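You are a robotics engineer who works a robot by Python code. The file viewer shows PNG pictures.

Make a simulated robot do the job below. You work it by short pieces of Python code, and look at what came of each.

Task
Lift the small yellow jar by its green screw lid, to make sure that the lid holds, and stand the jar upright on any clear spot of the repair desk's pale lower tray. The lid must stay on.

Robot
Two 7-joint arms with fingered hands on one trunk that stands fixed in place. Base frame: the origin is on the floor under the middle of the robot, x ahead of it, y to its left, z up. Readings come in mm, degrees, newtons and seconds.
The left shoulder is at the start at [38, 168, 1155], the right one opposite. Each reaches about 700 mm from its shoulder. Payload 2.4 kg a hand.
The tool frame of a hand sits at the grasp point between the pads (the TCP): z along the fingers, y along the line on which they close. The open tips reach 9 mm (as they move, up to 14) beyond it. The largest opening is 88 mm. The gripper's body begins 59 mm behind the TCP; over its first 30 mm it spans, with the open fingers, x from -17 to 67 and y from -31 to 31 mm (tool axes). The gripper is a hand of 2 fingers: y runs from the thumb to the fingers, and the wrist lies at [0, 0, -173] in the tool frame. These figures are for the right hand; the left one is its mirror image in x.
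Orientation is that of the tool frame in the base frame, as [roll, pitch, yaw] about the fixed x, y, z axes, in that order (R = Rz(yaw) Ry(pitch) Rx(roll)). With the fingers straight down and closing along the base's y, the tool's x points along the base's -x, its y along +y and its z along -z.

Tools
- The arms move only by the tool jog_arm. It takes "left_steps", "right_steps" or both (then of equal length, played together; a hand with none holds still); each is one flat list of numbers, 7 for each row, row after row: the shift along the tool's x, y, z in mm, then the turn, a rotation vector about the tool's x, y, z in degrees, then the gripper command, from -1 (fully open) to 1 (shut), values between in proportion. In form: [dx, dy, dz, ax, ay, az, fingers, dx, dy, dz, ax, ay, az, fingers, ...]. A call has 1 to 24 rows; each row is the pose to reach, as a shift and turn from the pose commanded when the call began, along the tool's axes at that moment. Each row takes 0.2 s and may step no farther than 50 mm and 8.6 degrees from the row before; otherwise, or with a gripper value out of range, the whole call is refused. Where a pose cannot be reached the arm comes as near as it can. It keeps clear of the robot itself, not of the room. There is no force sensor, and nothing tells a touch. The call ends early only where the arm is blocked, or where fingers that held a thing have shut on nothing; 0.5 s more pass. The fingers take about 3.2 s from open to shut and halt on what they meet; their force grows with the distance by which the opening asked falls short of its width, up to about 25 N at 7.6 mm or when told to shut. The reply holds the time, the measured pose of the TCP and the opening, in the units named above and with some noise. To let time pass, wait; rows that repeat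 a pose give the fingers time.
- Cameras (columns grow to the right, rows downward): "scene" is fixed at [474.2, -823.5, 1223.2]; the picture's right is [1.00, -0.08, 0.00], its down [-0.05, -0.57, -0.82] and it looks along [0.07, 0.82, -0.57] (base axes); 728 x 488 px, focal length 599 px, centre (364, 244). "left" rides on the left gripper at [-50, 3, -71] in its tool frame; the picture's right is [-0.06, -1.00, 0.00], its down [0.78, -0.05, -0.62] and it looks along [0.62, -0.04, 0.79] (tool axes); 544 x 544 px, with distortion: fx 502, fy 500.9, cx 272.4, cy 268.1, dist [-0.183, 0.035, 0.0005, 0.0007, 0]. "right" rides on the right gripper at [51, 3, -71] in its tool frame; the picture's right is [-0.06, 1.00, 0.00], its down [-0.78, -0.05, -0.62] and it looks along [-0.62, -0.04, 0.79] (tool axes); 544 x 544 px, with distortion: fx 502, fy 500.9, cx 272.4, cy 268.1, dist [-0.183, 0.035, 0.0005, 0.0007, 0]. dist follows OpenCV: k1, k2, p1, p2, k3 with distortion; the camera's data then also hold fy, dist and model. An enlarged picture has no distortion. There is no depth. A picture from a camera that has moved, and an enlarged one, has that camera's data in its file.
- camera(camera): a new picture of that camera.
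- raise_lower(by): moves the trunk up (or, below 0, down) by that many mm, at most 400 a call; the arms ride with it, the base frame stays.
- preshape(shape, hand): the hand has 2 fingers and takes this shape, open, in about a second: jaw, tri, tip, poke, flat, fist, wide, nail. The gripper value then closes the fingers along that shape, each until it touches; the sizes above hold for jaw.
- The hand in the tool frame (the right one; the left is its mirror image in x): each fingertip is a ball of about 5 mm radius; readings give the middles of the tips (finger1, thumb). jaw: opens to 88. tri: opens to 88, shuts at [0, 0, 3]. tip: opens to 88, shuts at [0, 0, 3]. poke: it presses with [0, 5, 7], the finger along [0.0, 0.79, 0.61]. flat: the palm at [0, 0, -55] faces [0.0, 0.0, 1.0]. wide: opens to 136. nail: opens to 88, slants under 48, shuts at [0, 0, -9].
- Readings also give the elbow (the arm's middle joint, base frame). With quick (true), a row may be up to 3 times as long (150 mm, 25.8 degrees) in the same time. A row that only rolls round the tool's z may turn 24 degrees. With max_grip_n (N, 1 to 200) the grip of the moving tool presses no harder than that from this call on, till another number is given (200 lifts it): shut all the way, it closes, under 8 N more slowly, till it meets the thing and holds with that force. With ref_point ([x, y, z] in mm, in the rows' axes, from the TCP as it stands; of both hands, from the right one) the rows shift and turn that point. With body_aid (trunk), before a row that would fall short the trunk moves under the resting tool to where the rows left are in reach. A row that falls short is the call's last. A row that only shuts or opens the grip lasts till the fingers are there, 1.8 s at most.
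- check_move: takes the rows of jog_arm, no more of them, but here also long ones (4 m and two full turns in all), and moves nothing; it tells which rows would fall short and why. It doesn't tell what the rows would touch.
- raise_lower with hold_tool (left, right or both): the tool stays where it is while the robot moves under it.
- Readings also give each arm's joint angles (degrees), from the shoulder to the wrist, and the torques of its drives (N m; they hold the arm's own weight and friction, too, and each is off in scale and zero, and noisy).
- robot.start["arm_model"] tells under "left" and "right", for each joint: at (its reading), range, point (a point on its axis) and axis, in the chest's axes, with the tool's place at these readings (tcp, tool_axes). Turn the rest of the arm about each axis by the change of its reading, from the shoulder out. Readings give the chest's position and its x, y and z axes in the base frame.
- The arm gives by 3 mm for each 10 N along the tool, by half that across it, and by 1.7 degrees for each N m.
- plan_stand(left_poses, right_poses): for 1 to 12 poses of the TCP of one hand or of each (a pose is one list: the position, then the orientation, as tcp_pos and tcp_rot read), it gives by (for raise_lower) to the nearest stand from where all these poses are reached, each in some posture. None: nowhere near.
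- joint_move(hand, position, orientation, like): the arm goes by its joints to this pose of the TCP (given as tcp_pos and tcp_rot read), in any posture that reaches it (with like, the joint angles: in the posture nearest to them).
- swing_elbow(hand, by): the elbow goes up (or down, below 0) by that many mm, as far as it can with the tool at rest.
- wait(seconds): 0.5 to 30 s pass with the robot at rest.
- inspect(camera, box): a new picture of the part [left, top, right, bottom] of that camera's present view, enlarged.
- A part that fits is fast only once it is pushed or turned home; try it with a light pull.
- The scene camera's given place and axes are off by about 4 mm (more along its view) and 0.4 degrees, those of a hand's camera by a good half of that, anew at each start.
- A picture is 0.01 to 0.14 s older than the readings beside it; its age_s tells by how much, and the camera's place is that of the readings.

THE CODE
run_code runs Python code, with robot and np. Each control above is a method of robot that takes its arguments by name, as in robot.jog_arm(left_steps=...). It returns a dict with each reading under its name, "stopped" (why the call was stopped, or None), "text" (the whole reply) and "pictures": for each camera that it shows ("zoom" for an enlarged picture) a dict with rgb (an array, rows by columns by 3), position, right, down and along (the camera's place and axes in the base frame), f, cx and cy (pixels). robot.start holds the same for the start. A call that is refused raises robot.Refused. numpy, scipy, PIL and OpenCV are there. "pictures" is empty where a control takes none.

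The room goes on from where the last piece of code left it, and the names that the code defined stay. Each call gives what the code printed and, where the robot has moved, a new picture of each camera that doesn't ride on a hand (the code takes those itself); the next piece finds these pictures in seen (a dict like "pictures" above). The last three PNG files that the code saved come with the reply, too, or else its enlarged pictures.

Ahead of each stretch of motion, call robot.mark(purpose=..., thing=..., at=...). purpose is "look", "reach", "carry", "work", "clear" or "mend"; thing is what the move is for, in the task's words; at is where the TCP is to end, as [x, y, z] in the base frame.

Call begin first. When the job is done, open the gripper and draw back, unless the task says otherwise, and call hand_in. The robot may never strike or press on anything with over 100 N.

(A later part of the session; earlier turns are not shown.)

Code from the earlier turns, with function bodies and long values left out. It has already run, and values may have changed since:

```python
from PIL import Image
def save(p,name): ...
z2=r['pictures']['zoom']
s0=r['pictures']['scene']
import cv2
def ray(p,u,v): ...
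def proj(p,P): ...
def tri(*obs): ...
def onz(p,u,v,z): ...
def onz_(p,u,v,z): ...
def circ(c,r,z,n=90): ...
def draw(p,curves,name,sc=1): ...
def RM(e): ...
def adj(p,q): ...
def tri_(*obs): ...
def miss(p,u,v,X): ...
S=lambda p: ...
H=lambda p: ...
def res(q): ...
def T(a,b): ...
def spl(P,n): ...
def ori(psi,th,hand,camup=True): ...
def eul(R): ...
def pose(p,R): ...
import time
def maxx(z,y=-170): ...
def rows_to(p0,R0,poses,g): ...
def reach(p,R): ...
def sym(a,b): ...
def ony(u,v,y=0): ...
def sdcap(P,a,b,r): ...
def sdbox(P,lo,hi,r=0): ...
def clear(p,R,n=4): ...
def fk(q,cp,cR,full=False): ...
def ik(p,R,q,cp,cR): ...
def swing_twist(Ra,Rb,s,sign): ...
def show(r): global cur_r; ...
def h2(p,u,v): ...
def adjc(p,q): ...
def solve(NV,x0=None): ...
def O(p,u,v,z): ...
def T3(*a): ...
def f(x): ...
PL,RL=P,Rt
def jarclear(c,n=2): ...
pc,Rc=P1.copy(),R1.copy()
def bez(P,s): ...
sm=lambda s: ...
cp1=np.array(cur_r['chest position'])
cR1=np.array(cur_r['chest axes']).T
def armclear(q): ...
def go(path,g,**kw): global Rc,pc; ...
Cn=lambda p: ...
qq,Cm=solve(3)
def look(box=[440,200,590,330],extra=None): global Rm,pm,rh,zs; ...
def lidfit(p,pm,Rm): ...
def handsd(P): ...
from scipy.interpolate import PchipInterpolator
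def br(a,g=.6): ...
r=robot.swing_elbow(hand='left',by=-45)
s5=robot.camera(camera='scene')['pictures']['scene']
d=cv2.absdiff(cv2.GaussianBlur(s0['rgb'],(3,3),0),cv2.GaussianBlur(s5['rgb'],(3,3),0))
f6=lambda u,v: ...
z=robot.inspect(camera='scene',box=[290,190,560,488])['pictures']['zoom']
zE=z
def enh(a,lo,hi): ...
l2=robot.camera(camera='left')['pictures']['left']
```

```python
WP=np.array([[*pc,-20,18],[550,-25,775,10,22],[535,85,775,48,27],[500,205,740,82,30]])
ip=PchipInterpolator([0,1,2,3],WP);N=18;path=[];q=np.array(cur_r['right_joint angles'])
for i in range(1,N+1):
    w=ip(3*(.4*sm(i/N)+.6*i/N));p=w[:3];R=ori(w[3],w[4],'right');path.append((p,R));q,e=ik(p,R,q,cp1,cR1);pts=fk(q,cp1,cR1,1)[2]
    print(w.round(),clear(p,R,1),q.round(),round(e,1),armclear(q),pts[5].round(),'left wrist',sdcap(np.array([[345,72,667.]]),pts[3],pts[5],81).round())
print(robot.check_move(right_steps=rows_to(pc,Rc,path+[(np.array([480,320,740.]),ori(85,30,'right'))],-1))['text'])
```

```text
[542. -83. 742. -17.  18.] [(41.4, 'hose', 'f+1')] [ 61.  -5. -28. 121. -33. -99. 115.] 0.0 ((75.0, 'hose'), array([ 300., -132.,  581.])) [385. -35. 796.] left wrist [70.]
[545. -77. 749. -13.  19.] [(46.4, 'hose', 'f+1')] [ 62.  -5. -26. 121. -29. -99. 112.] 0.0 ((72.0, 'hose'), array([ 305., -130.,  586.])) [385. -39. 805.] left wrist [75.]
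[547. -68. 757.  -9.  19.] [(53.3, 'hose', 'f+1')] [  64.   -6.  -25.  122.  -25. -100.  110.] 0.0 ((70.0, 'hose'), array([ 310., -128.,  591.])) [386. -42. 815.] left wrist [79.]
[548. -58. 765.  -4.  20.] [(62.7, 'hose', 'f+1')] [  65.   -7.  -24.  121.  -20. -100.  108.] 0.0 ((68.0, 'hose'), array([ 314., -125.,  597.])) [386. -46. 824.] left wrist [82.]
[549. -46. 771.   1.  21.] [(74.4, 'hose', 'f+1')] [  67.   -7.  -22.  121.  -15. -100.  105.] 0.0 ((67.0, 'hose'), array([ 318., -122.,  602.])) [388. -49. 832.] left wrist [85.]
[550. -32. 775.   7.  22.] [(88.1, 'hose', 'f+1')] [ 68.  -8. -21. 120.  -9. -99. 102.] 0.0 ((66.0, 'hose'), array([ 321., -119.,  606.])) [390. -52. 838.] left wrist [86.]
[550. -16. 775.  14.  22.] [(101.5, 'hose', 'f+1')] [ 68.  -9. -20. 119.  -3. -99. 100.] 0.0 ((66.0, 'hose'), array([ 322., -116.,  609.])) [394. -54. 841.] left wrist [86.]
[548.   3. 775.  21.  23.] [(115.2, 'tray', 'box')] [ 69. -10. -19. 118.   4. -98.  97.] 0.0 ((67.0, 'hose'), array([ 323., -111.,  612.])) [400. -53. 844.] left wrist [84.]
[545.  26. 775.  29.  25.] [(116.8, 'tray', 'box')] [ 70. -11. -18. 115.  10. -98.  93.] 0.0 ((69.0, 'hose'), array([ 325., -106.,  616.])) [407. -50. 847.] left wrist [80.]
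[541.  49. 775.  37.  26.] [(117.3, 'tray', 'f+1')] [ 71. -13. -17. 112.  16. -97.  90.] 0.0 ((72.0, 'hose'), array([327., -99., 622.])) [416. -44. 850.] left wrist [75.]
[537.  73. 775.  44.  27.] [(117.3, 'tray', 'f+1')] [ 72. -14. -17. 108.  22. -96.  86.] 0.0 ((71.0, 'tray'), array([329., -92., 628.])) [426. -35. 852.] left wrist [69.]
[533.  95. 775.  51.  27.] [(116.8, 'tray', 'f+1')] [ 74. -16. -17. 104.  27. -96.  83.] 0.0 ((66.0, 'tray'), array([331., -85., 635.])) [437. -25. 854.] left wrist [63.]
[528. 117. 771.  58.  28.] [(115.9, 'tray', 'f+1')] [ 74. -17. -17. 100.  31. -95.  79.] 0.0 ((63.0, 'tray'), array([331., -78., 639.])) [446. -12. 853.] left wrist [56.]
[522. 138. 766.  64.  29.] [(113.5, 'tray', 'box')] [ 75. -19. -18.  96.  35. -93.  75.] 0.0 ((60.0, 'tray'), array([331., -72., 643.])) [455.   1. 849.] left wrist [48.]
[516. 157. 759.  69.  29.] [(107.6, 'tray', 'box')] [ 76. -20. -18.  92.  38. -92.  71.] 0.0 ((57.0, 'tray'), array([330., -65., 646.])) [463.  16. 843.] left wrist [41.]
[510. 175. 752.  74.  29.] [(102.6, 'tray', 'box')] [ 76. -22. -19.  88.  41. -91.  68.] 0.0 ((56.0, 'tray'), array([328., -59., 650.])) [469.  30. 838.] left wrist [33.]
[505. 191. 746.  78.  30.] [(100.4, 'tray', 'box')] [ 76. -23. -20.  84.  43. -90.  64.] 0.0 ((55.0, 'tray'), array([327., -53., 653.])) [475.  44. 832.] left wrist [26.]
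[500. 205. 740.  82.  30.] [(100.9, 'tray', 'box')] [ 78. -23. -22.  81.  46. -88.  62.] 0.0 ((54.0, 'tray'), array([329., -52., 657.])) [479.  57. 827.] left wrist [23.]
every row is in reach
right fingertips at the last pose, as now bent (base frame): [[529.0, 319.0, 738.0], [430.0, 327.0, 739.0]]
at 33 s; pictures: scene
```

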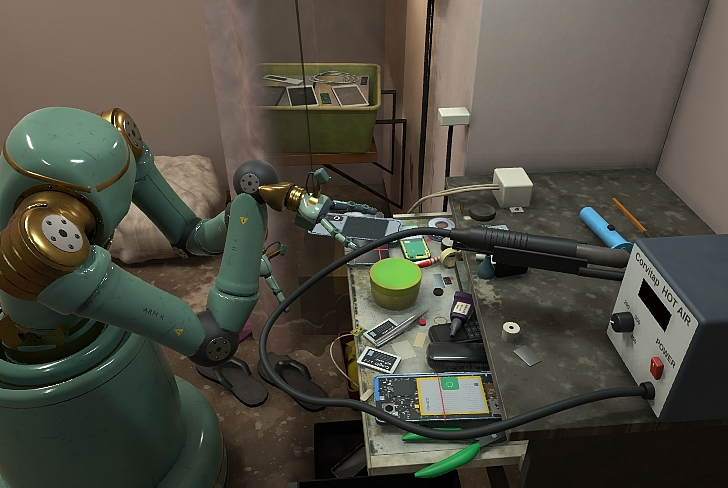

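```python
WP=np.array([[*pc,-20,18],[550,-25,775,10,22],[535,85,785,48,28],[498,205,775,82,33]])
ip=PchipInterpolator([0,1,2,3],WP);path=[]
for i in range(1,N+1):
    w=ip(3*(.4*sm(i/N)+.6*i/N));path.append((w[:3],ori(w[3],w[4],'right')))
robot.mark(purpose='mend',thing='curtain left out of place by the left elbow',at=[498,205,775])
r=go(path,-1)
r5=robot.camera(camera='right')['pictures']['right'];Image.fromarray(br(r5['rgb'],.8)).resize((1088,1088),Image.LANCZOS).save('a.png')
z=robot.inspect(camera='scene',box=[290,190,560,488])['pictures']['zoom']
Image.fromarray(enh(np.hstack([z2['rgb'][60:330,30:270],z['rgb'][60:330,30:270]]),10,95)).resize((1440,810),Image.LANCZOS).save('b.png')
```

```text
stopped None
time 37.5
right_tcp_pos [498.8, 204.6, 775.2]
right_tcp_rot [-179.6, -56.9, 81.5]
right_gripper_width 88.2
right_fingertips [[0.2, 48.5, 4.2], [0.5, -50.3, 2.7]]
right_joint angles [91.8, -13.1, -35.3, 77.9, 62.3, -81.8, 74.9]
right_joint torques [10.2, -1.27, 2.15, 1.34, 0.02, 0.06, 0.02]
right_elbow [360.7, -91.8, 706.7]
left_tcp_pos [375.9, 33.8, 501.5]
left_elbow [205.5, 228.4, 527.3]
trunk travel left (down, up) [-10.0, 840.0]
chest position [97.7, 0.9, 780.8]
chest axes [[0.9262, -0.0003, -0.3771], [0.0, 1.0, -0.0007], [0.3771, 0.0007, 0.9262]]
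psi,th,roll [82.  33.1 -0.2]
commanded [498. 205. 775.]
at 37 s; pictures: scene, a.png, b.png
```

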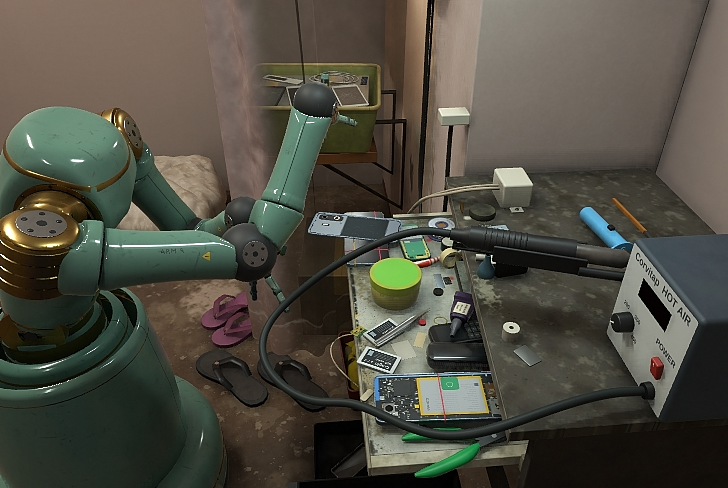

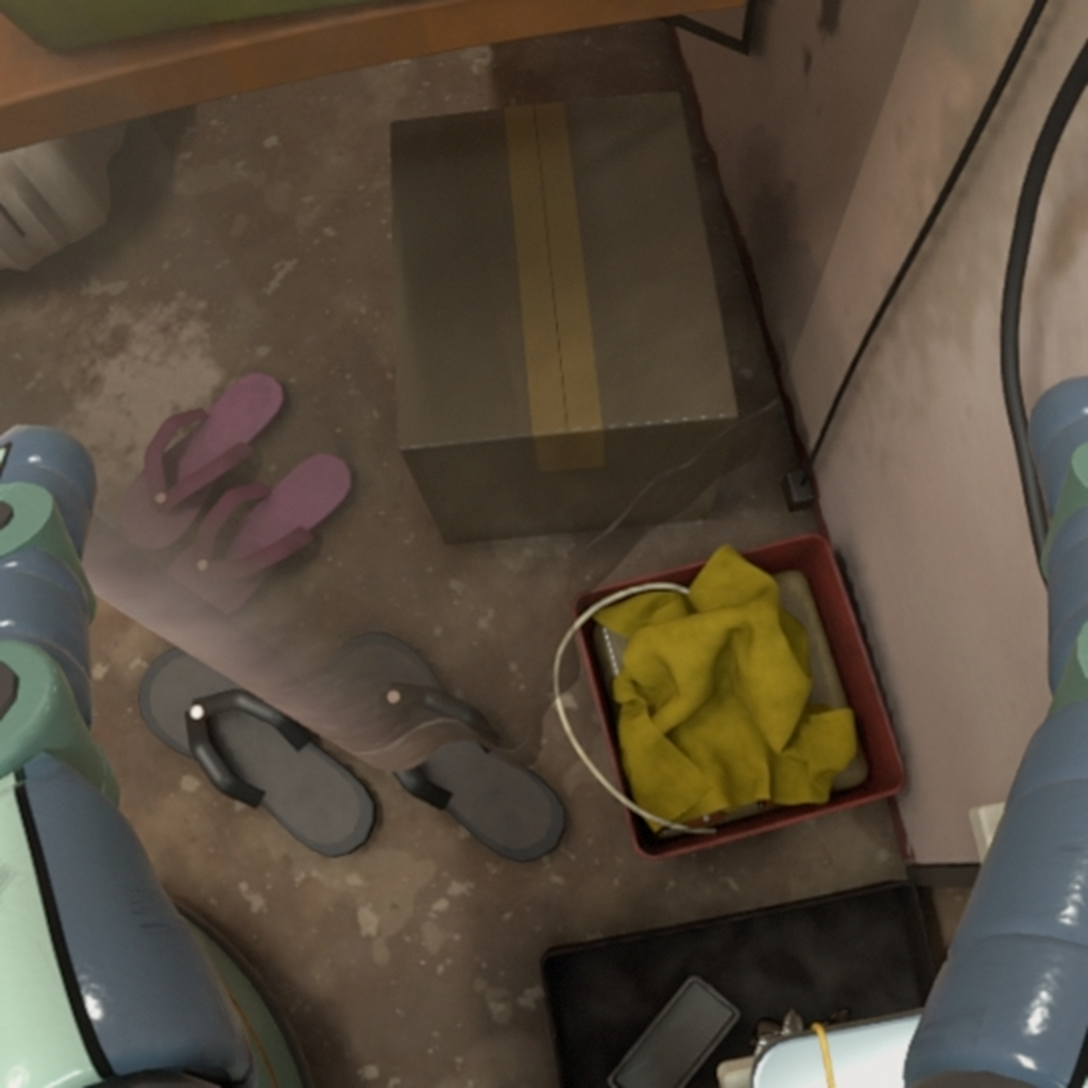

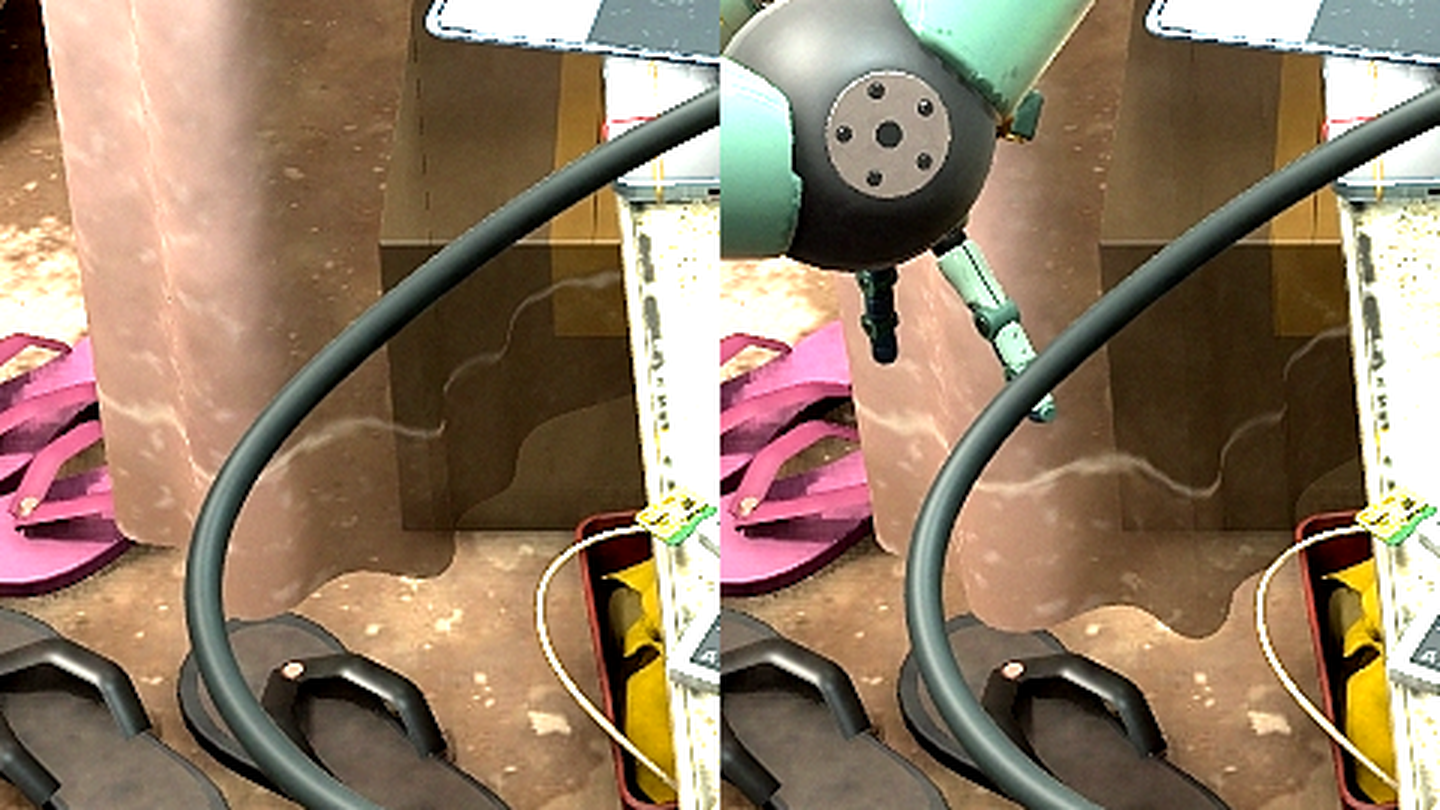

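```python
z['g']='s';zN=z
e3=lambda u,v:(30+(u+.5)/3-.5,60+(v+.5)/3-.5)
X,m_=tri((Cm(z),*e3(1205-720,638)),(Cn(r5),522/2,765/2));print('bump hem',X,m_)
print('fold 1',tri((Cm(z),*e3(1020-720,632)),(Cn(r5),385/2,770/2)))
zh=X[2]
print('start bump',onz(Cm(z2),*e3(435,577),zh))
print([list(map(float,onz(Cn(r5),u/2,v/2,zh)[:2])) for u,v in[(460,740),(545,720),(580,670),(600,590),(660,535),(720,480),(770,430)]])
print('shelf',tri((Cm(s0),376,160),(Cn(r5),745/2,3/2)))
Image.fromarray(enh(r5['rgb'][170:420,130:420],15,110)).resize((1160,1000),Image.LANCZOS).save('a.png')
```

```text
bump hem [454.4 249.9 135.7] [1.4, 1.4]
fold 1 (array([358.7, 262.7, 136.7]), [3.4, 3.4])
start bump [431.  296.  135.7]
[[412.1, 275.4], [474.7, 278.8], [506.1, 310.2], [531.7, 366.7], [584.3, 400.5], [638.9, 435.4], [687.3, 469.1]]
shelf (array([619.7, 491.4, 549.9]), [0.1, 0.1])
at 37 s; pictures: a.png
```

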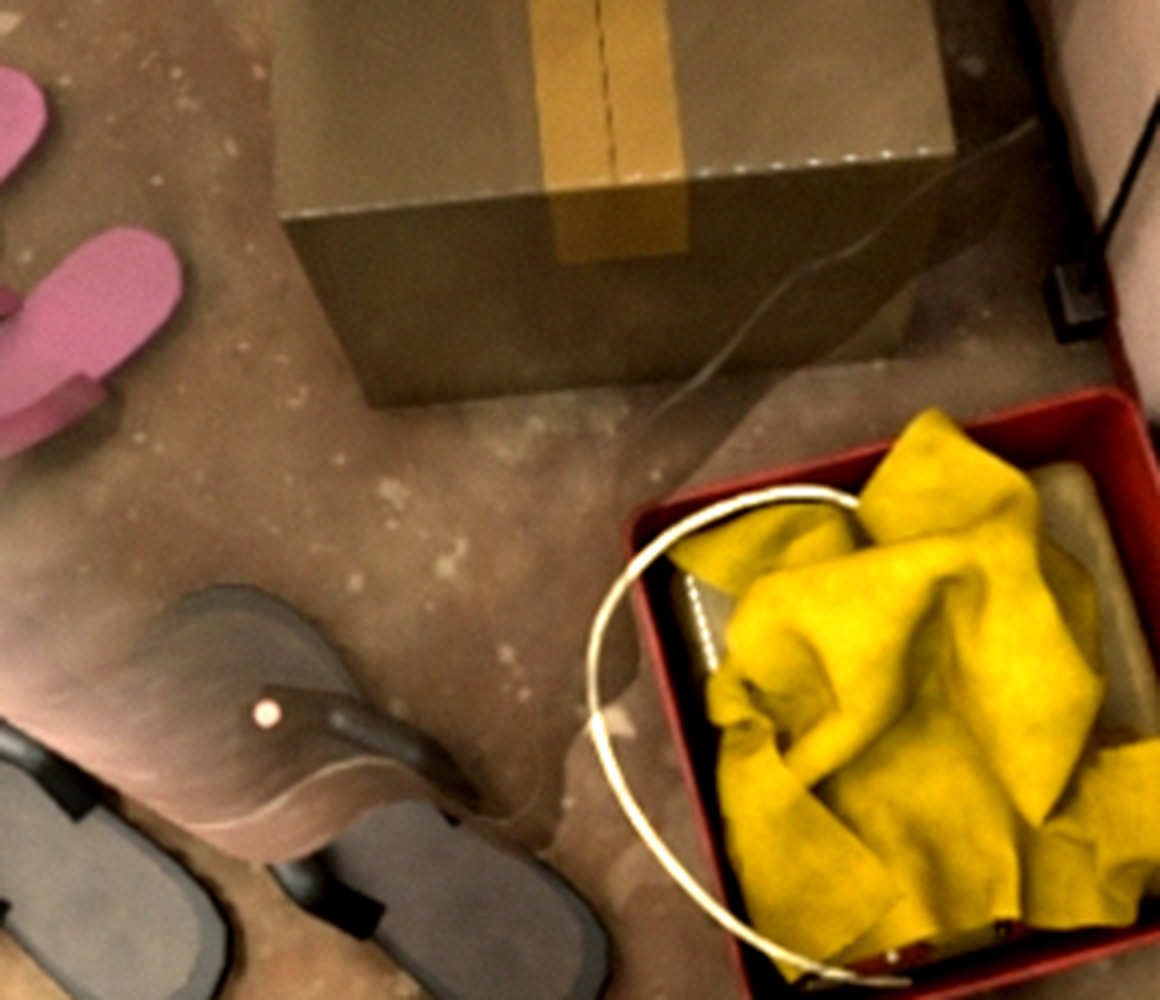

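```python
E=np.array([478,294,770.]);p0=pc.copy()
path=[(bez([p0,[500,250,773],E],s_),Rc) for s_ in(.08,.22,.38,.52,.63,.73,.82,.9,.96,1)]
tx=robot.check_move(right_steps=rows_to(pc,Rc,path,-1))['text'];print(tx);assert 'every row' in tx
robot.mark(purpose='mend',thing='curtain left out of place by the left elbow',at=[float(v) for v in E])
r=go(path,-1)
def lookc():
    global r5,z
    r5=robot.camera(camera='right')['pictures']['right'];Image.fromarray(br(r5['rgb'],.8)).resize((1088,1088),Image.LANCZOS).save('a.png')
    z=robot.inspect(camera='scene',box=[290,190,560,488])['pictures']['zoom'];z['g']='s'
    Image.fromarray(enh(np.hstack([z2['rgb'][60:330,30:270],z['rgb'][60:330,30:270]]),10,95)).resize((1440,810),Image.LANCZOS).save('b.png')
lookc()
```

```text
every row is in reach
right fingertips at the last pose, as now bent (base frame): [[527.0, 290.0, 768.0], [429.0, 303.0, 768.0]]
stopped None
time 40.5
right_tcp_pos [476.8, 293.3, 769.5]
right_tcp_rot [-179.6, -56.9, 81.5]
right_gripper_width 88.2
right_fingertips [[0.2, 48.5, 4.2], [0.5, -50.3, 2.7]]
right_joint angles [105.2, -18.9, -55.5, 62.2, 73.4, -61.9, 80.9]
right_joint torques [9.92, -0.49, 2.48, 0.98, 0.05, 0.06, 0.03]
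right_elbow [359.6, -56.8, 757.2]
left_tcp_pos [375.9, 33.9, 501.5]
left_elbow [206.2, 227.7, 524.7]
trunk travel left (down, up) [-10.0, 840.0]
chest position [96.9, 0.8, 780.8]
chest axes [[0.9258, -0.0004, -0.3781], [0.0, 1.0, -0.001], [0.3781, 0.0009, 0.9258]]
psi,th,roll [82.  33.1 -0.2]
commanded [478. 294. 770.]
at 41 s; pictures: scene, a.png, b.png
```

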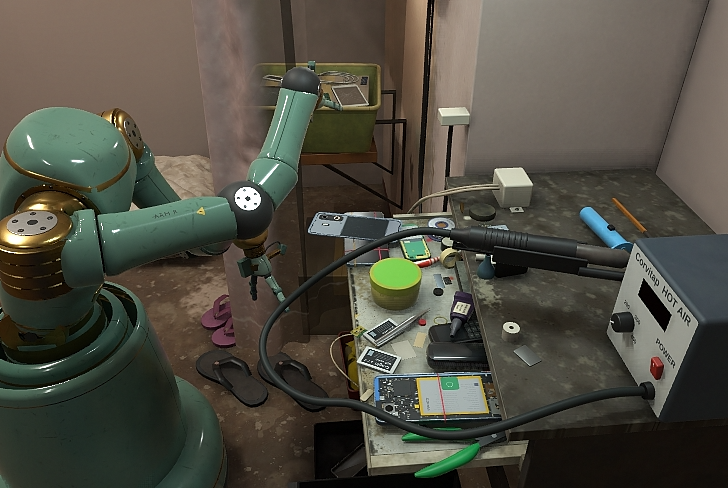

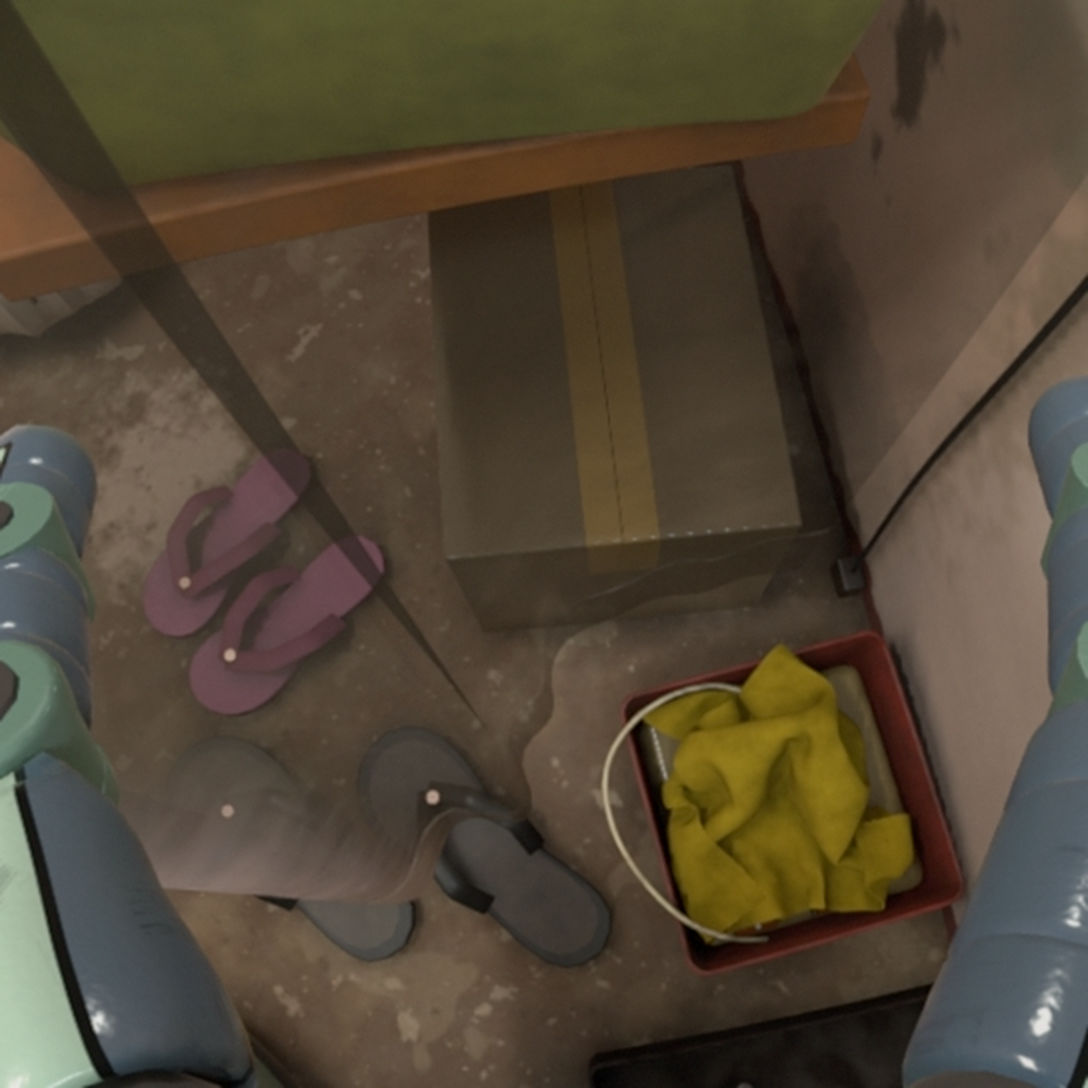

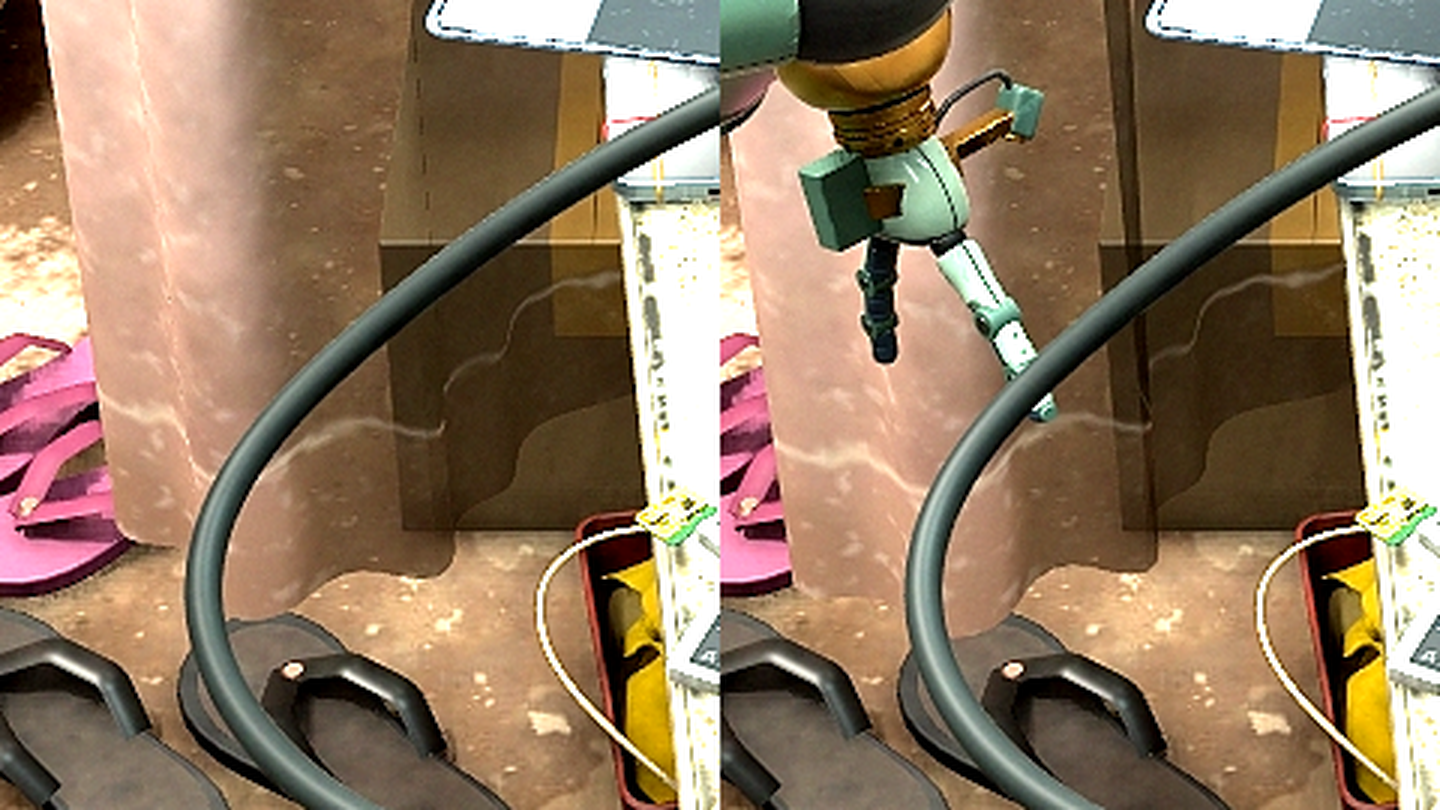

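```python
E=np.array([505,190,790.]);p0=pc.copy()
path=[(p0+(E-p0)*s_,Rc) for s_ in(.05,.13,.24,.38,.56,.76,.92,1)]
robot.mark(purpose='clear',thing='curtain',at=[float(v) for v in E])
r=go(path,-1);time.sleep(2);lookc()
s6=robot.camera(camera='scene')['pictures']['scene']
d=cv2.absdiff(cv2.GaussianBlur(s0['rgb'],(3,3),0),cv2.GaussianBlur(s6['rgb'],(3,3),0));Image.fromarray(np.clip(d.astype(int)*6,0,255).astype(np.uint8)).resize((1456,976)).save('c.png')
```

```text
stopped None
time 43.5
right_tcp_pos [503.8, 190.2, 791.0]
right_tcp_rot [-179.6, -56.9, 81.4]
right_gripper_width 88.2
right_fingertips [[0.2, 48.5, 4.2], [0.5, -50.3, 2.7]]
right_joint angles [102.2, -2.3, -48.9, 77.6, 79.1, -71.1, 78.9]
right_joint torques [11.08, -1.01, 2.58, 0.62, 0.02, 0.09, -0.02]
right_elbow [381.3, -134.6, 745.3]
left_tcp_pos [375.9, 33.7, 501.5]
left_elbow [206.2, 227.7, 524.7]
trunk travel left (down, up) [-10.0, 840.0]
chest position [97.0, 0.4, 780.8]
chest axes [[0.9257, -0.0002, -0.3782], [0.0, 1.0, -0.0006], [0.3782, 0.0005, 0.9257]]
psi,th,roll [81.9 33.1 -0.2]
commanded [505. 190. 790.]
at 44 s; pictures: scene, a.png, b.png, c.png
```

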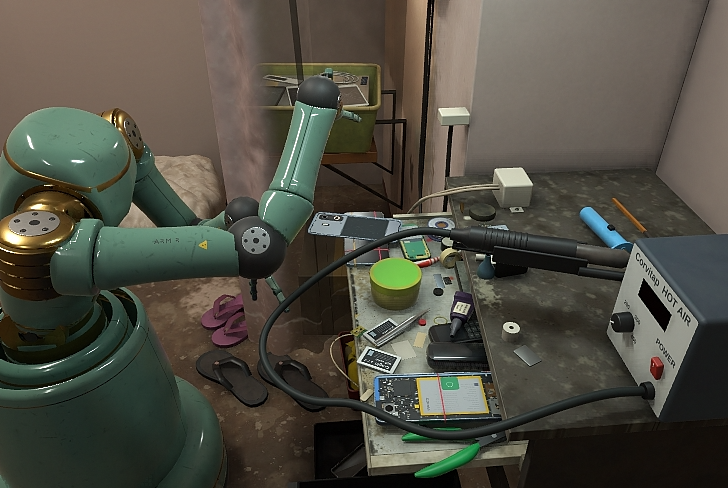

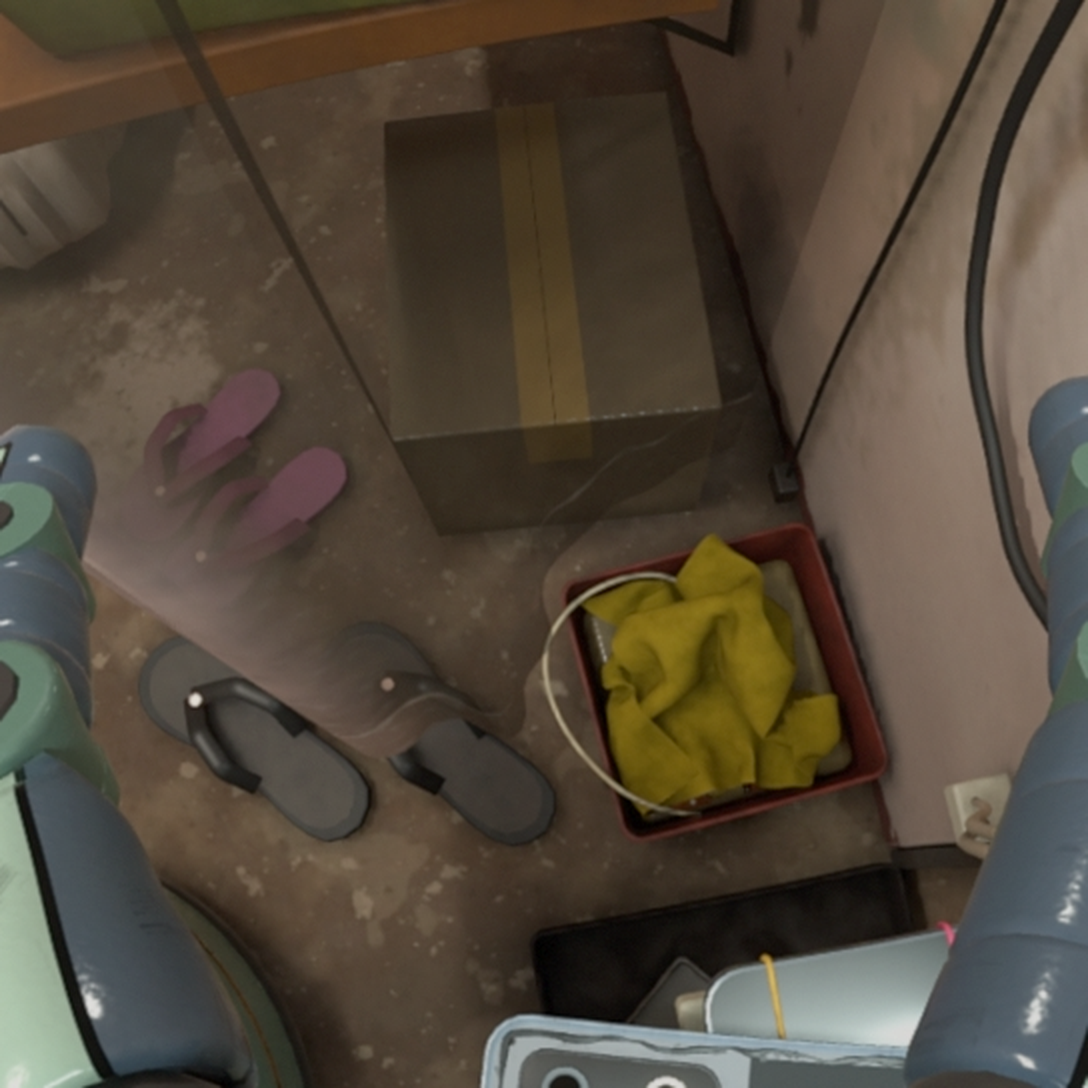

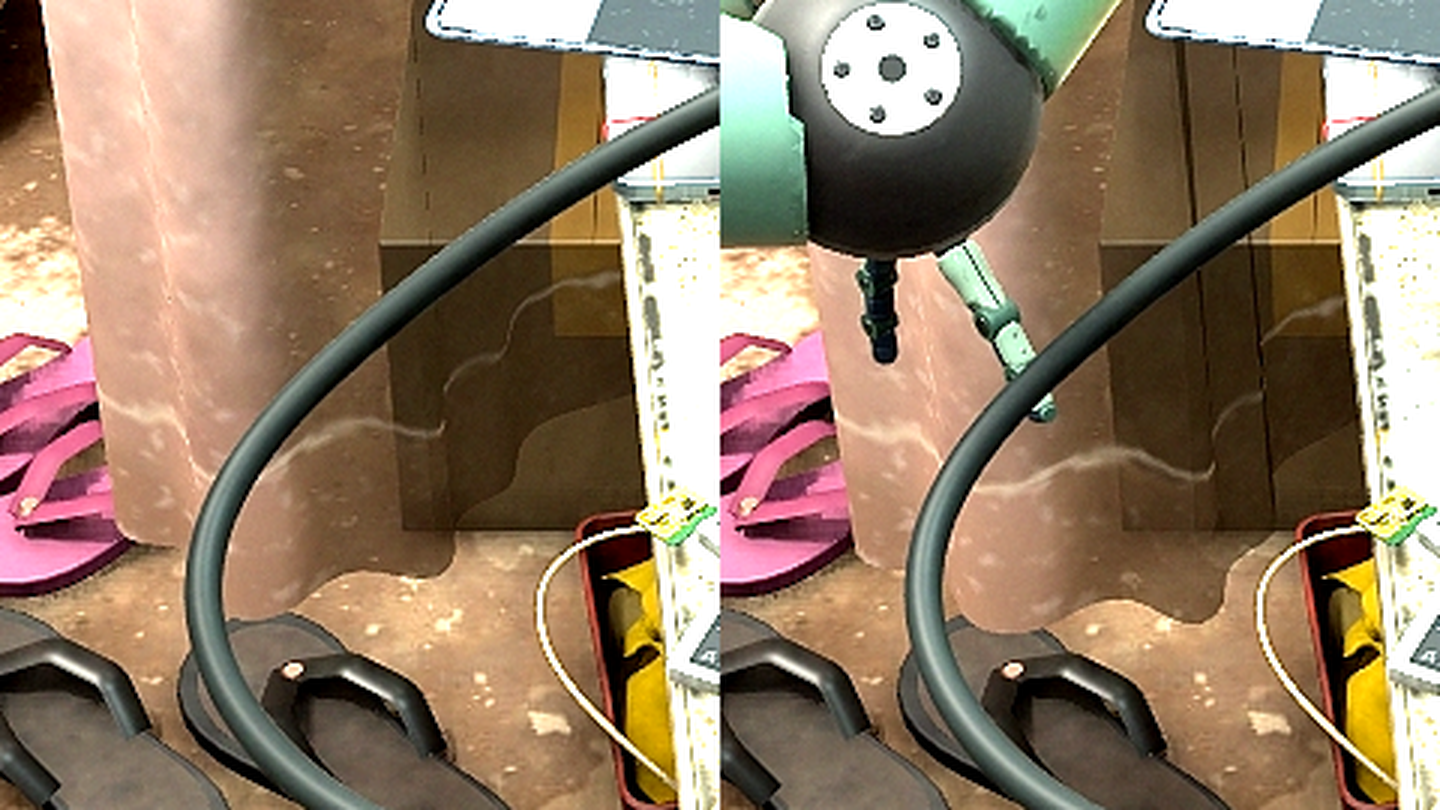

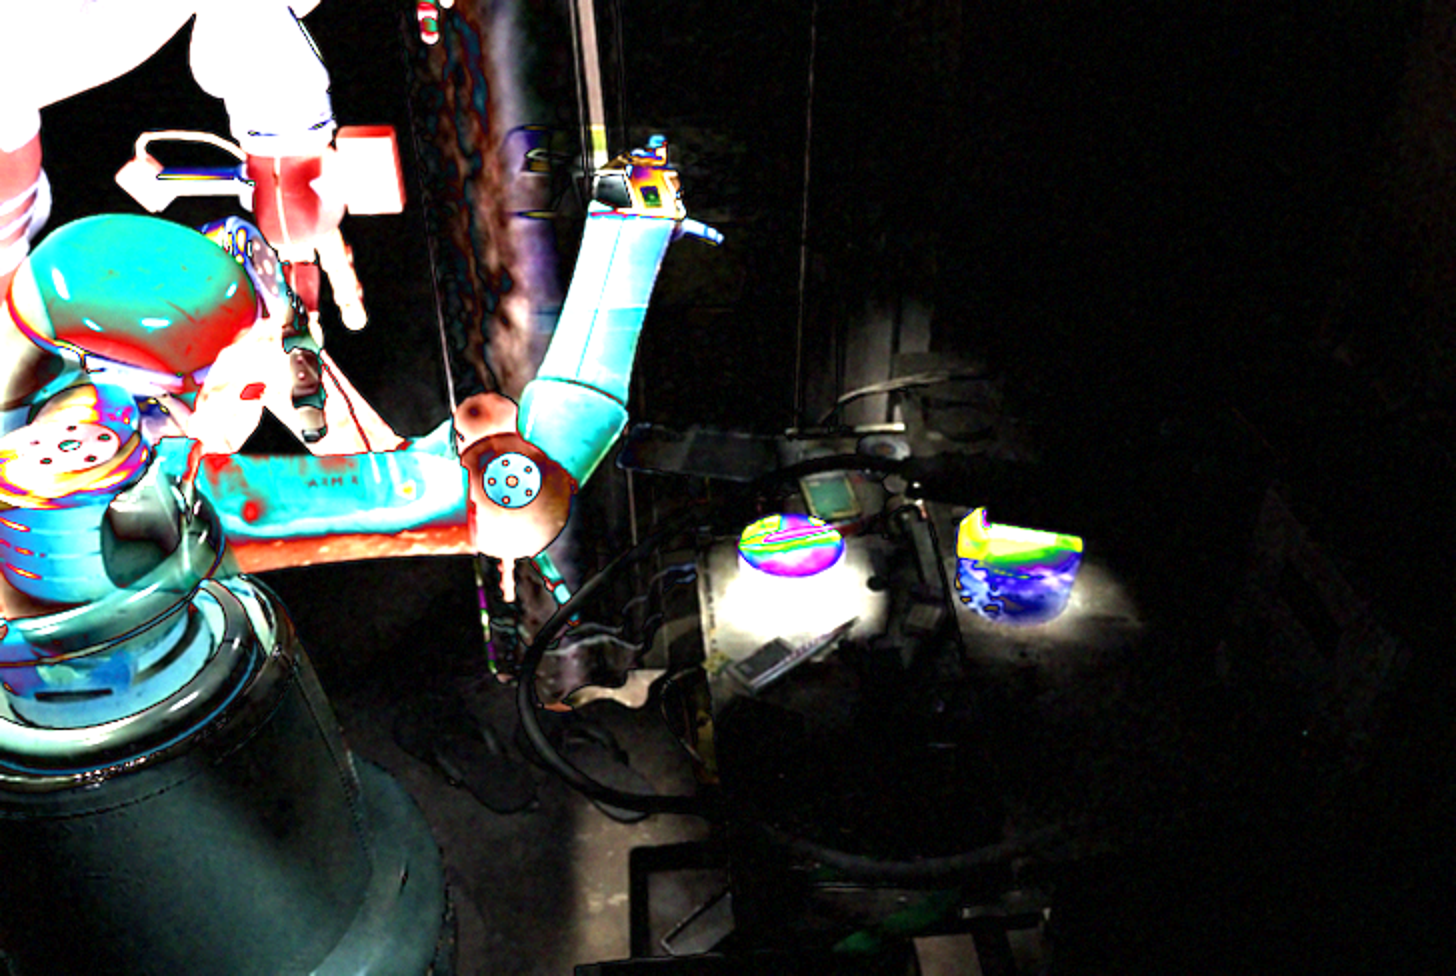

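```python
for a,b,zz in[((125,538),(862,560),136),((258,617),(1015,633),136),((435,577),(1200,623),136),((443,432),(1211,475),230),((500,355),(1260,395),230)]:
    d=onz(Cm(z),*e3(b[0]-720,b[1]),zz)-onz(Cm(z2),*e3(*a),zz);print(d.round(),np.linalg.norm(d).round())
save(robot.inspect(camera='scene',box=[330,220,540,360])['pictures']['zoom'],'a.png')
```

```text
[ 10. -18.   0.] 20.0
[ 19. -13.   0.] 23.0
[ 22. -35.   0.] 42.0
[ 23. -34.   0.] 41.0
[ 19. -34.   0.] 39.0
at 44 s; pictures: a.png
```

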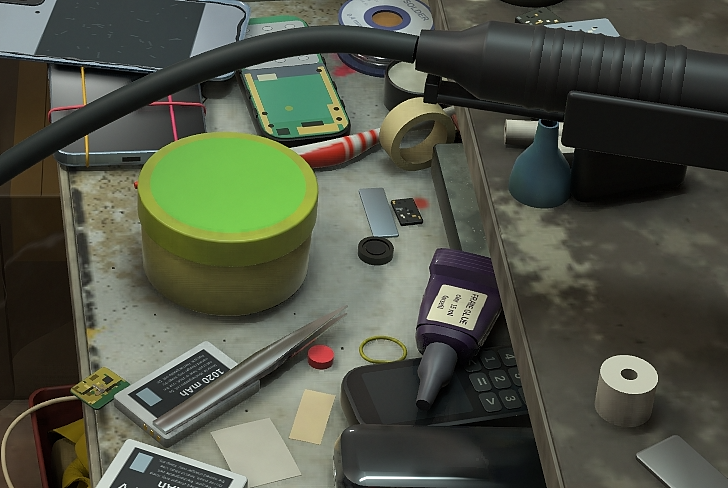

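Request:
hand_in()

```text
Handed in.
```

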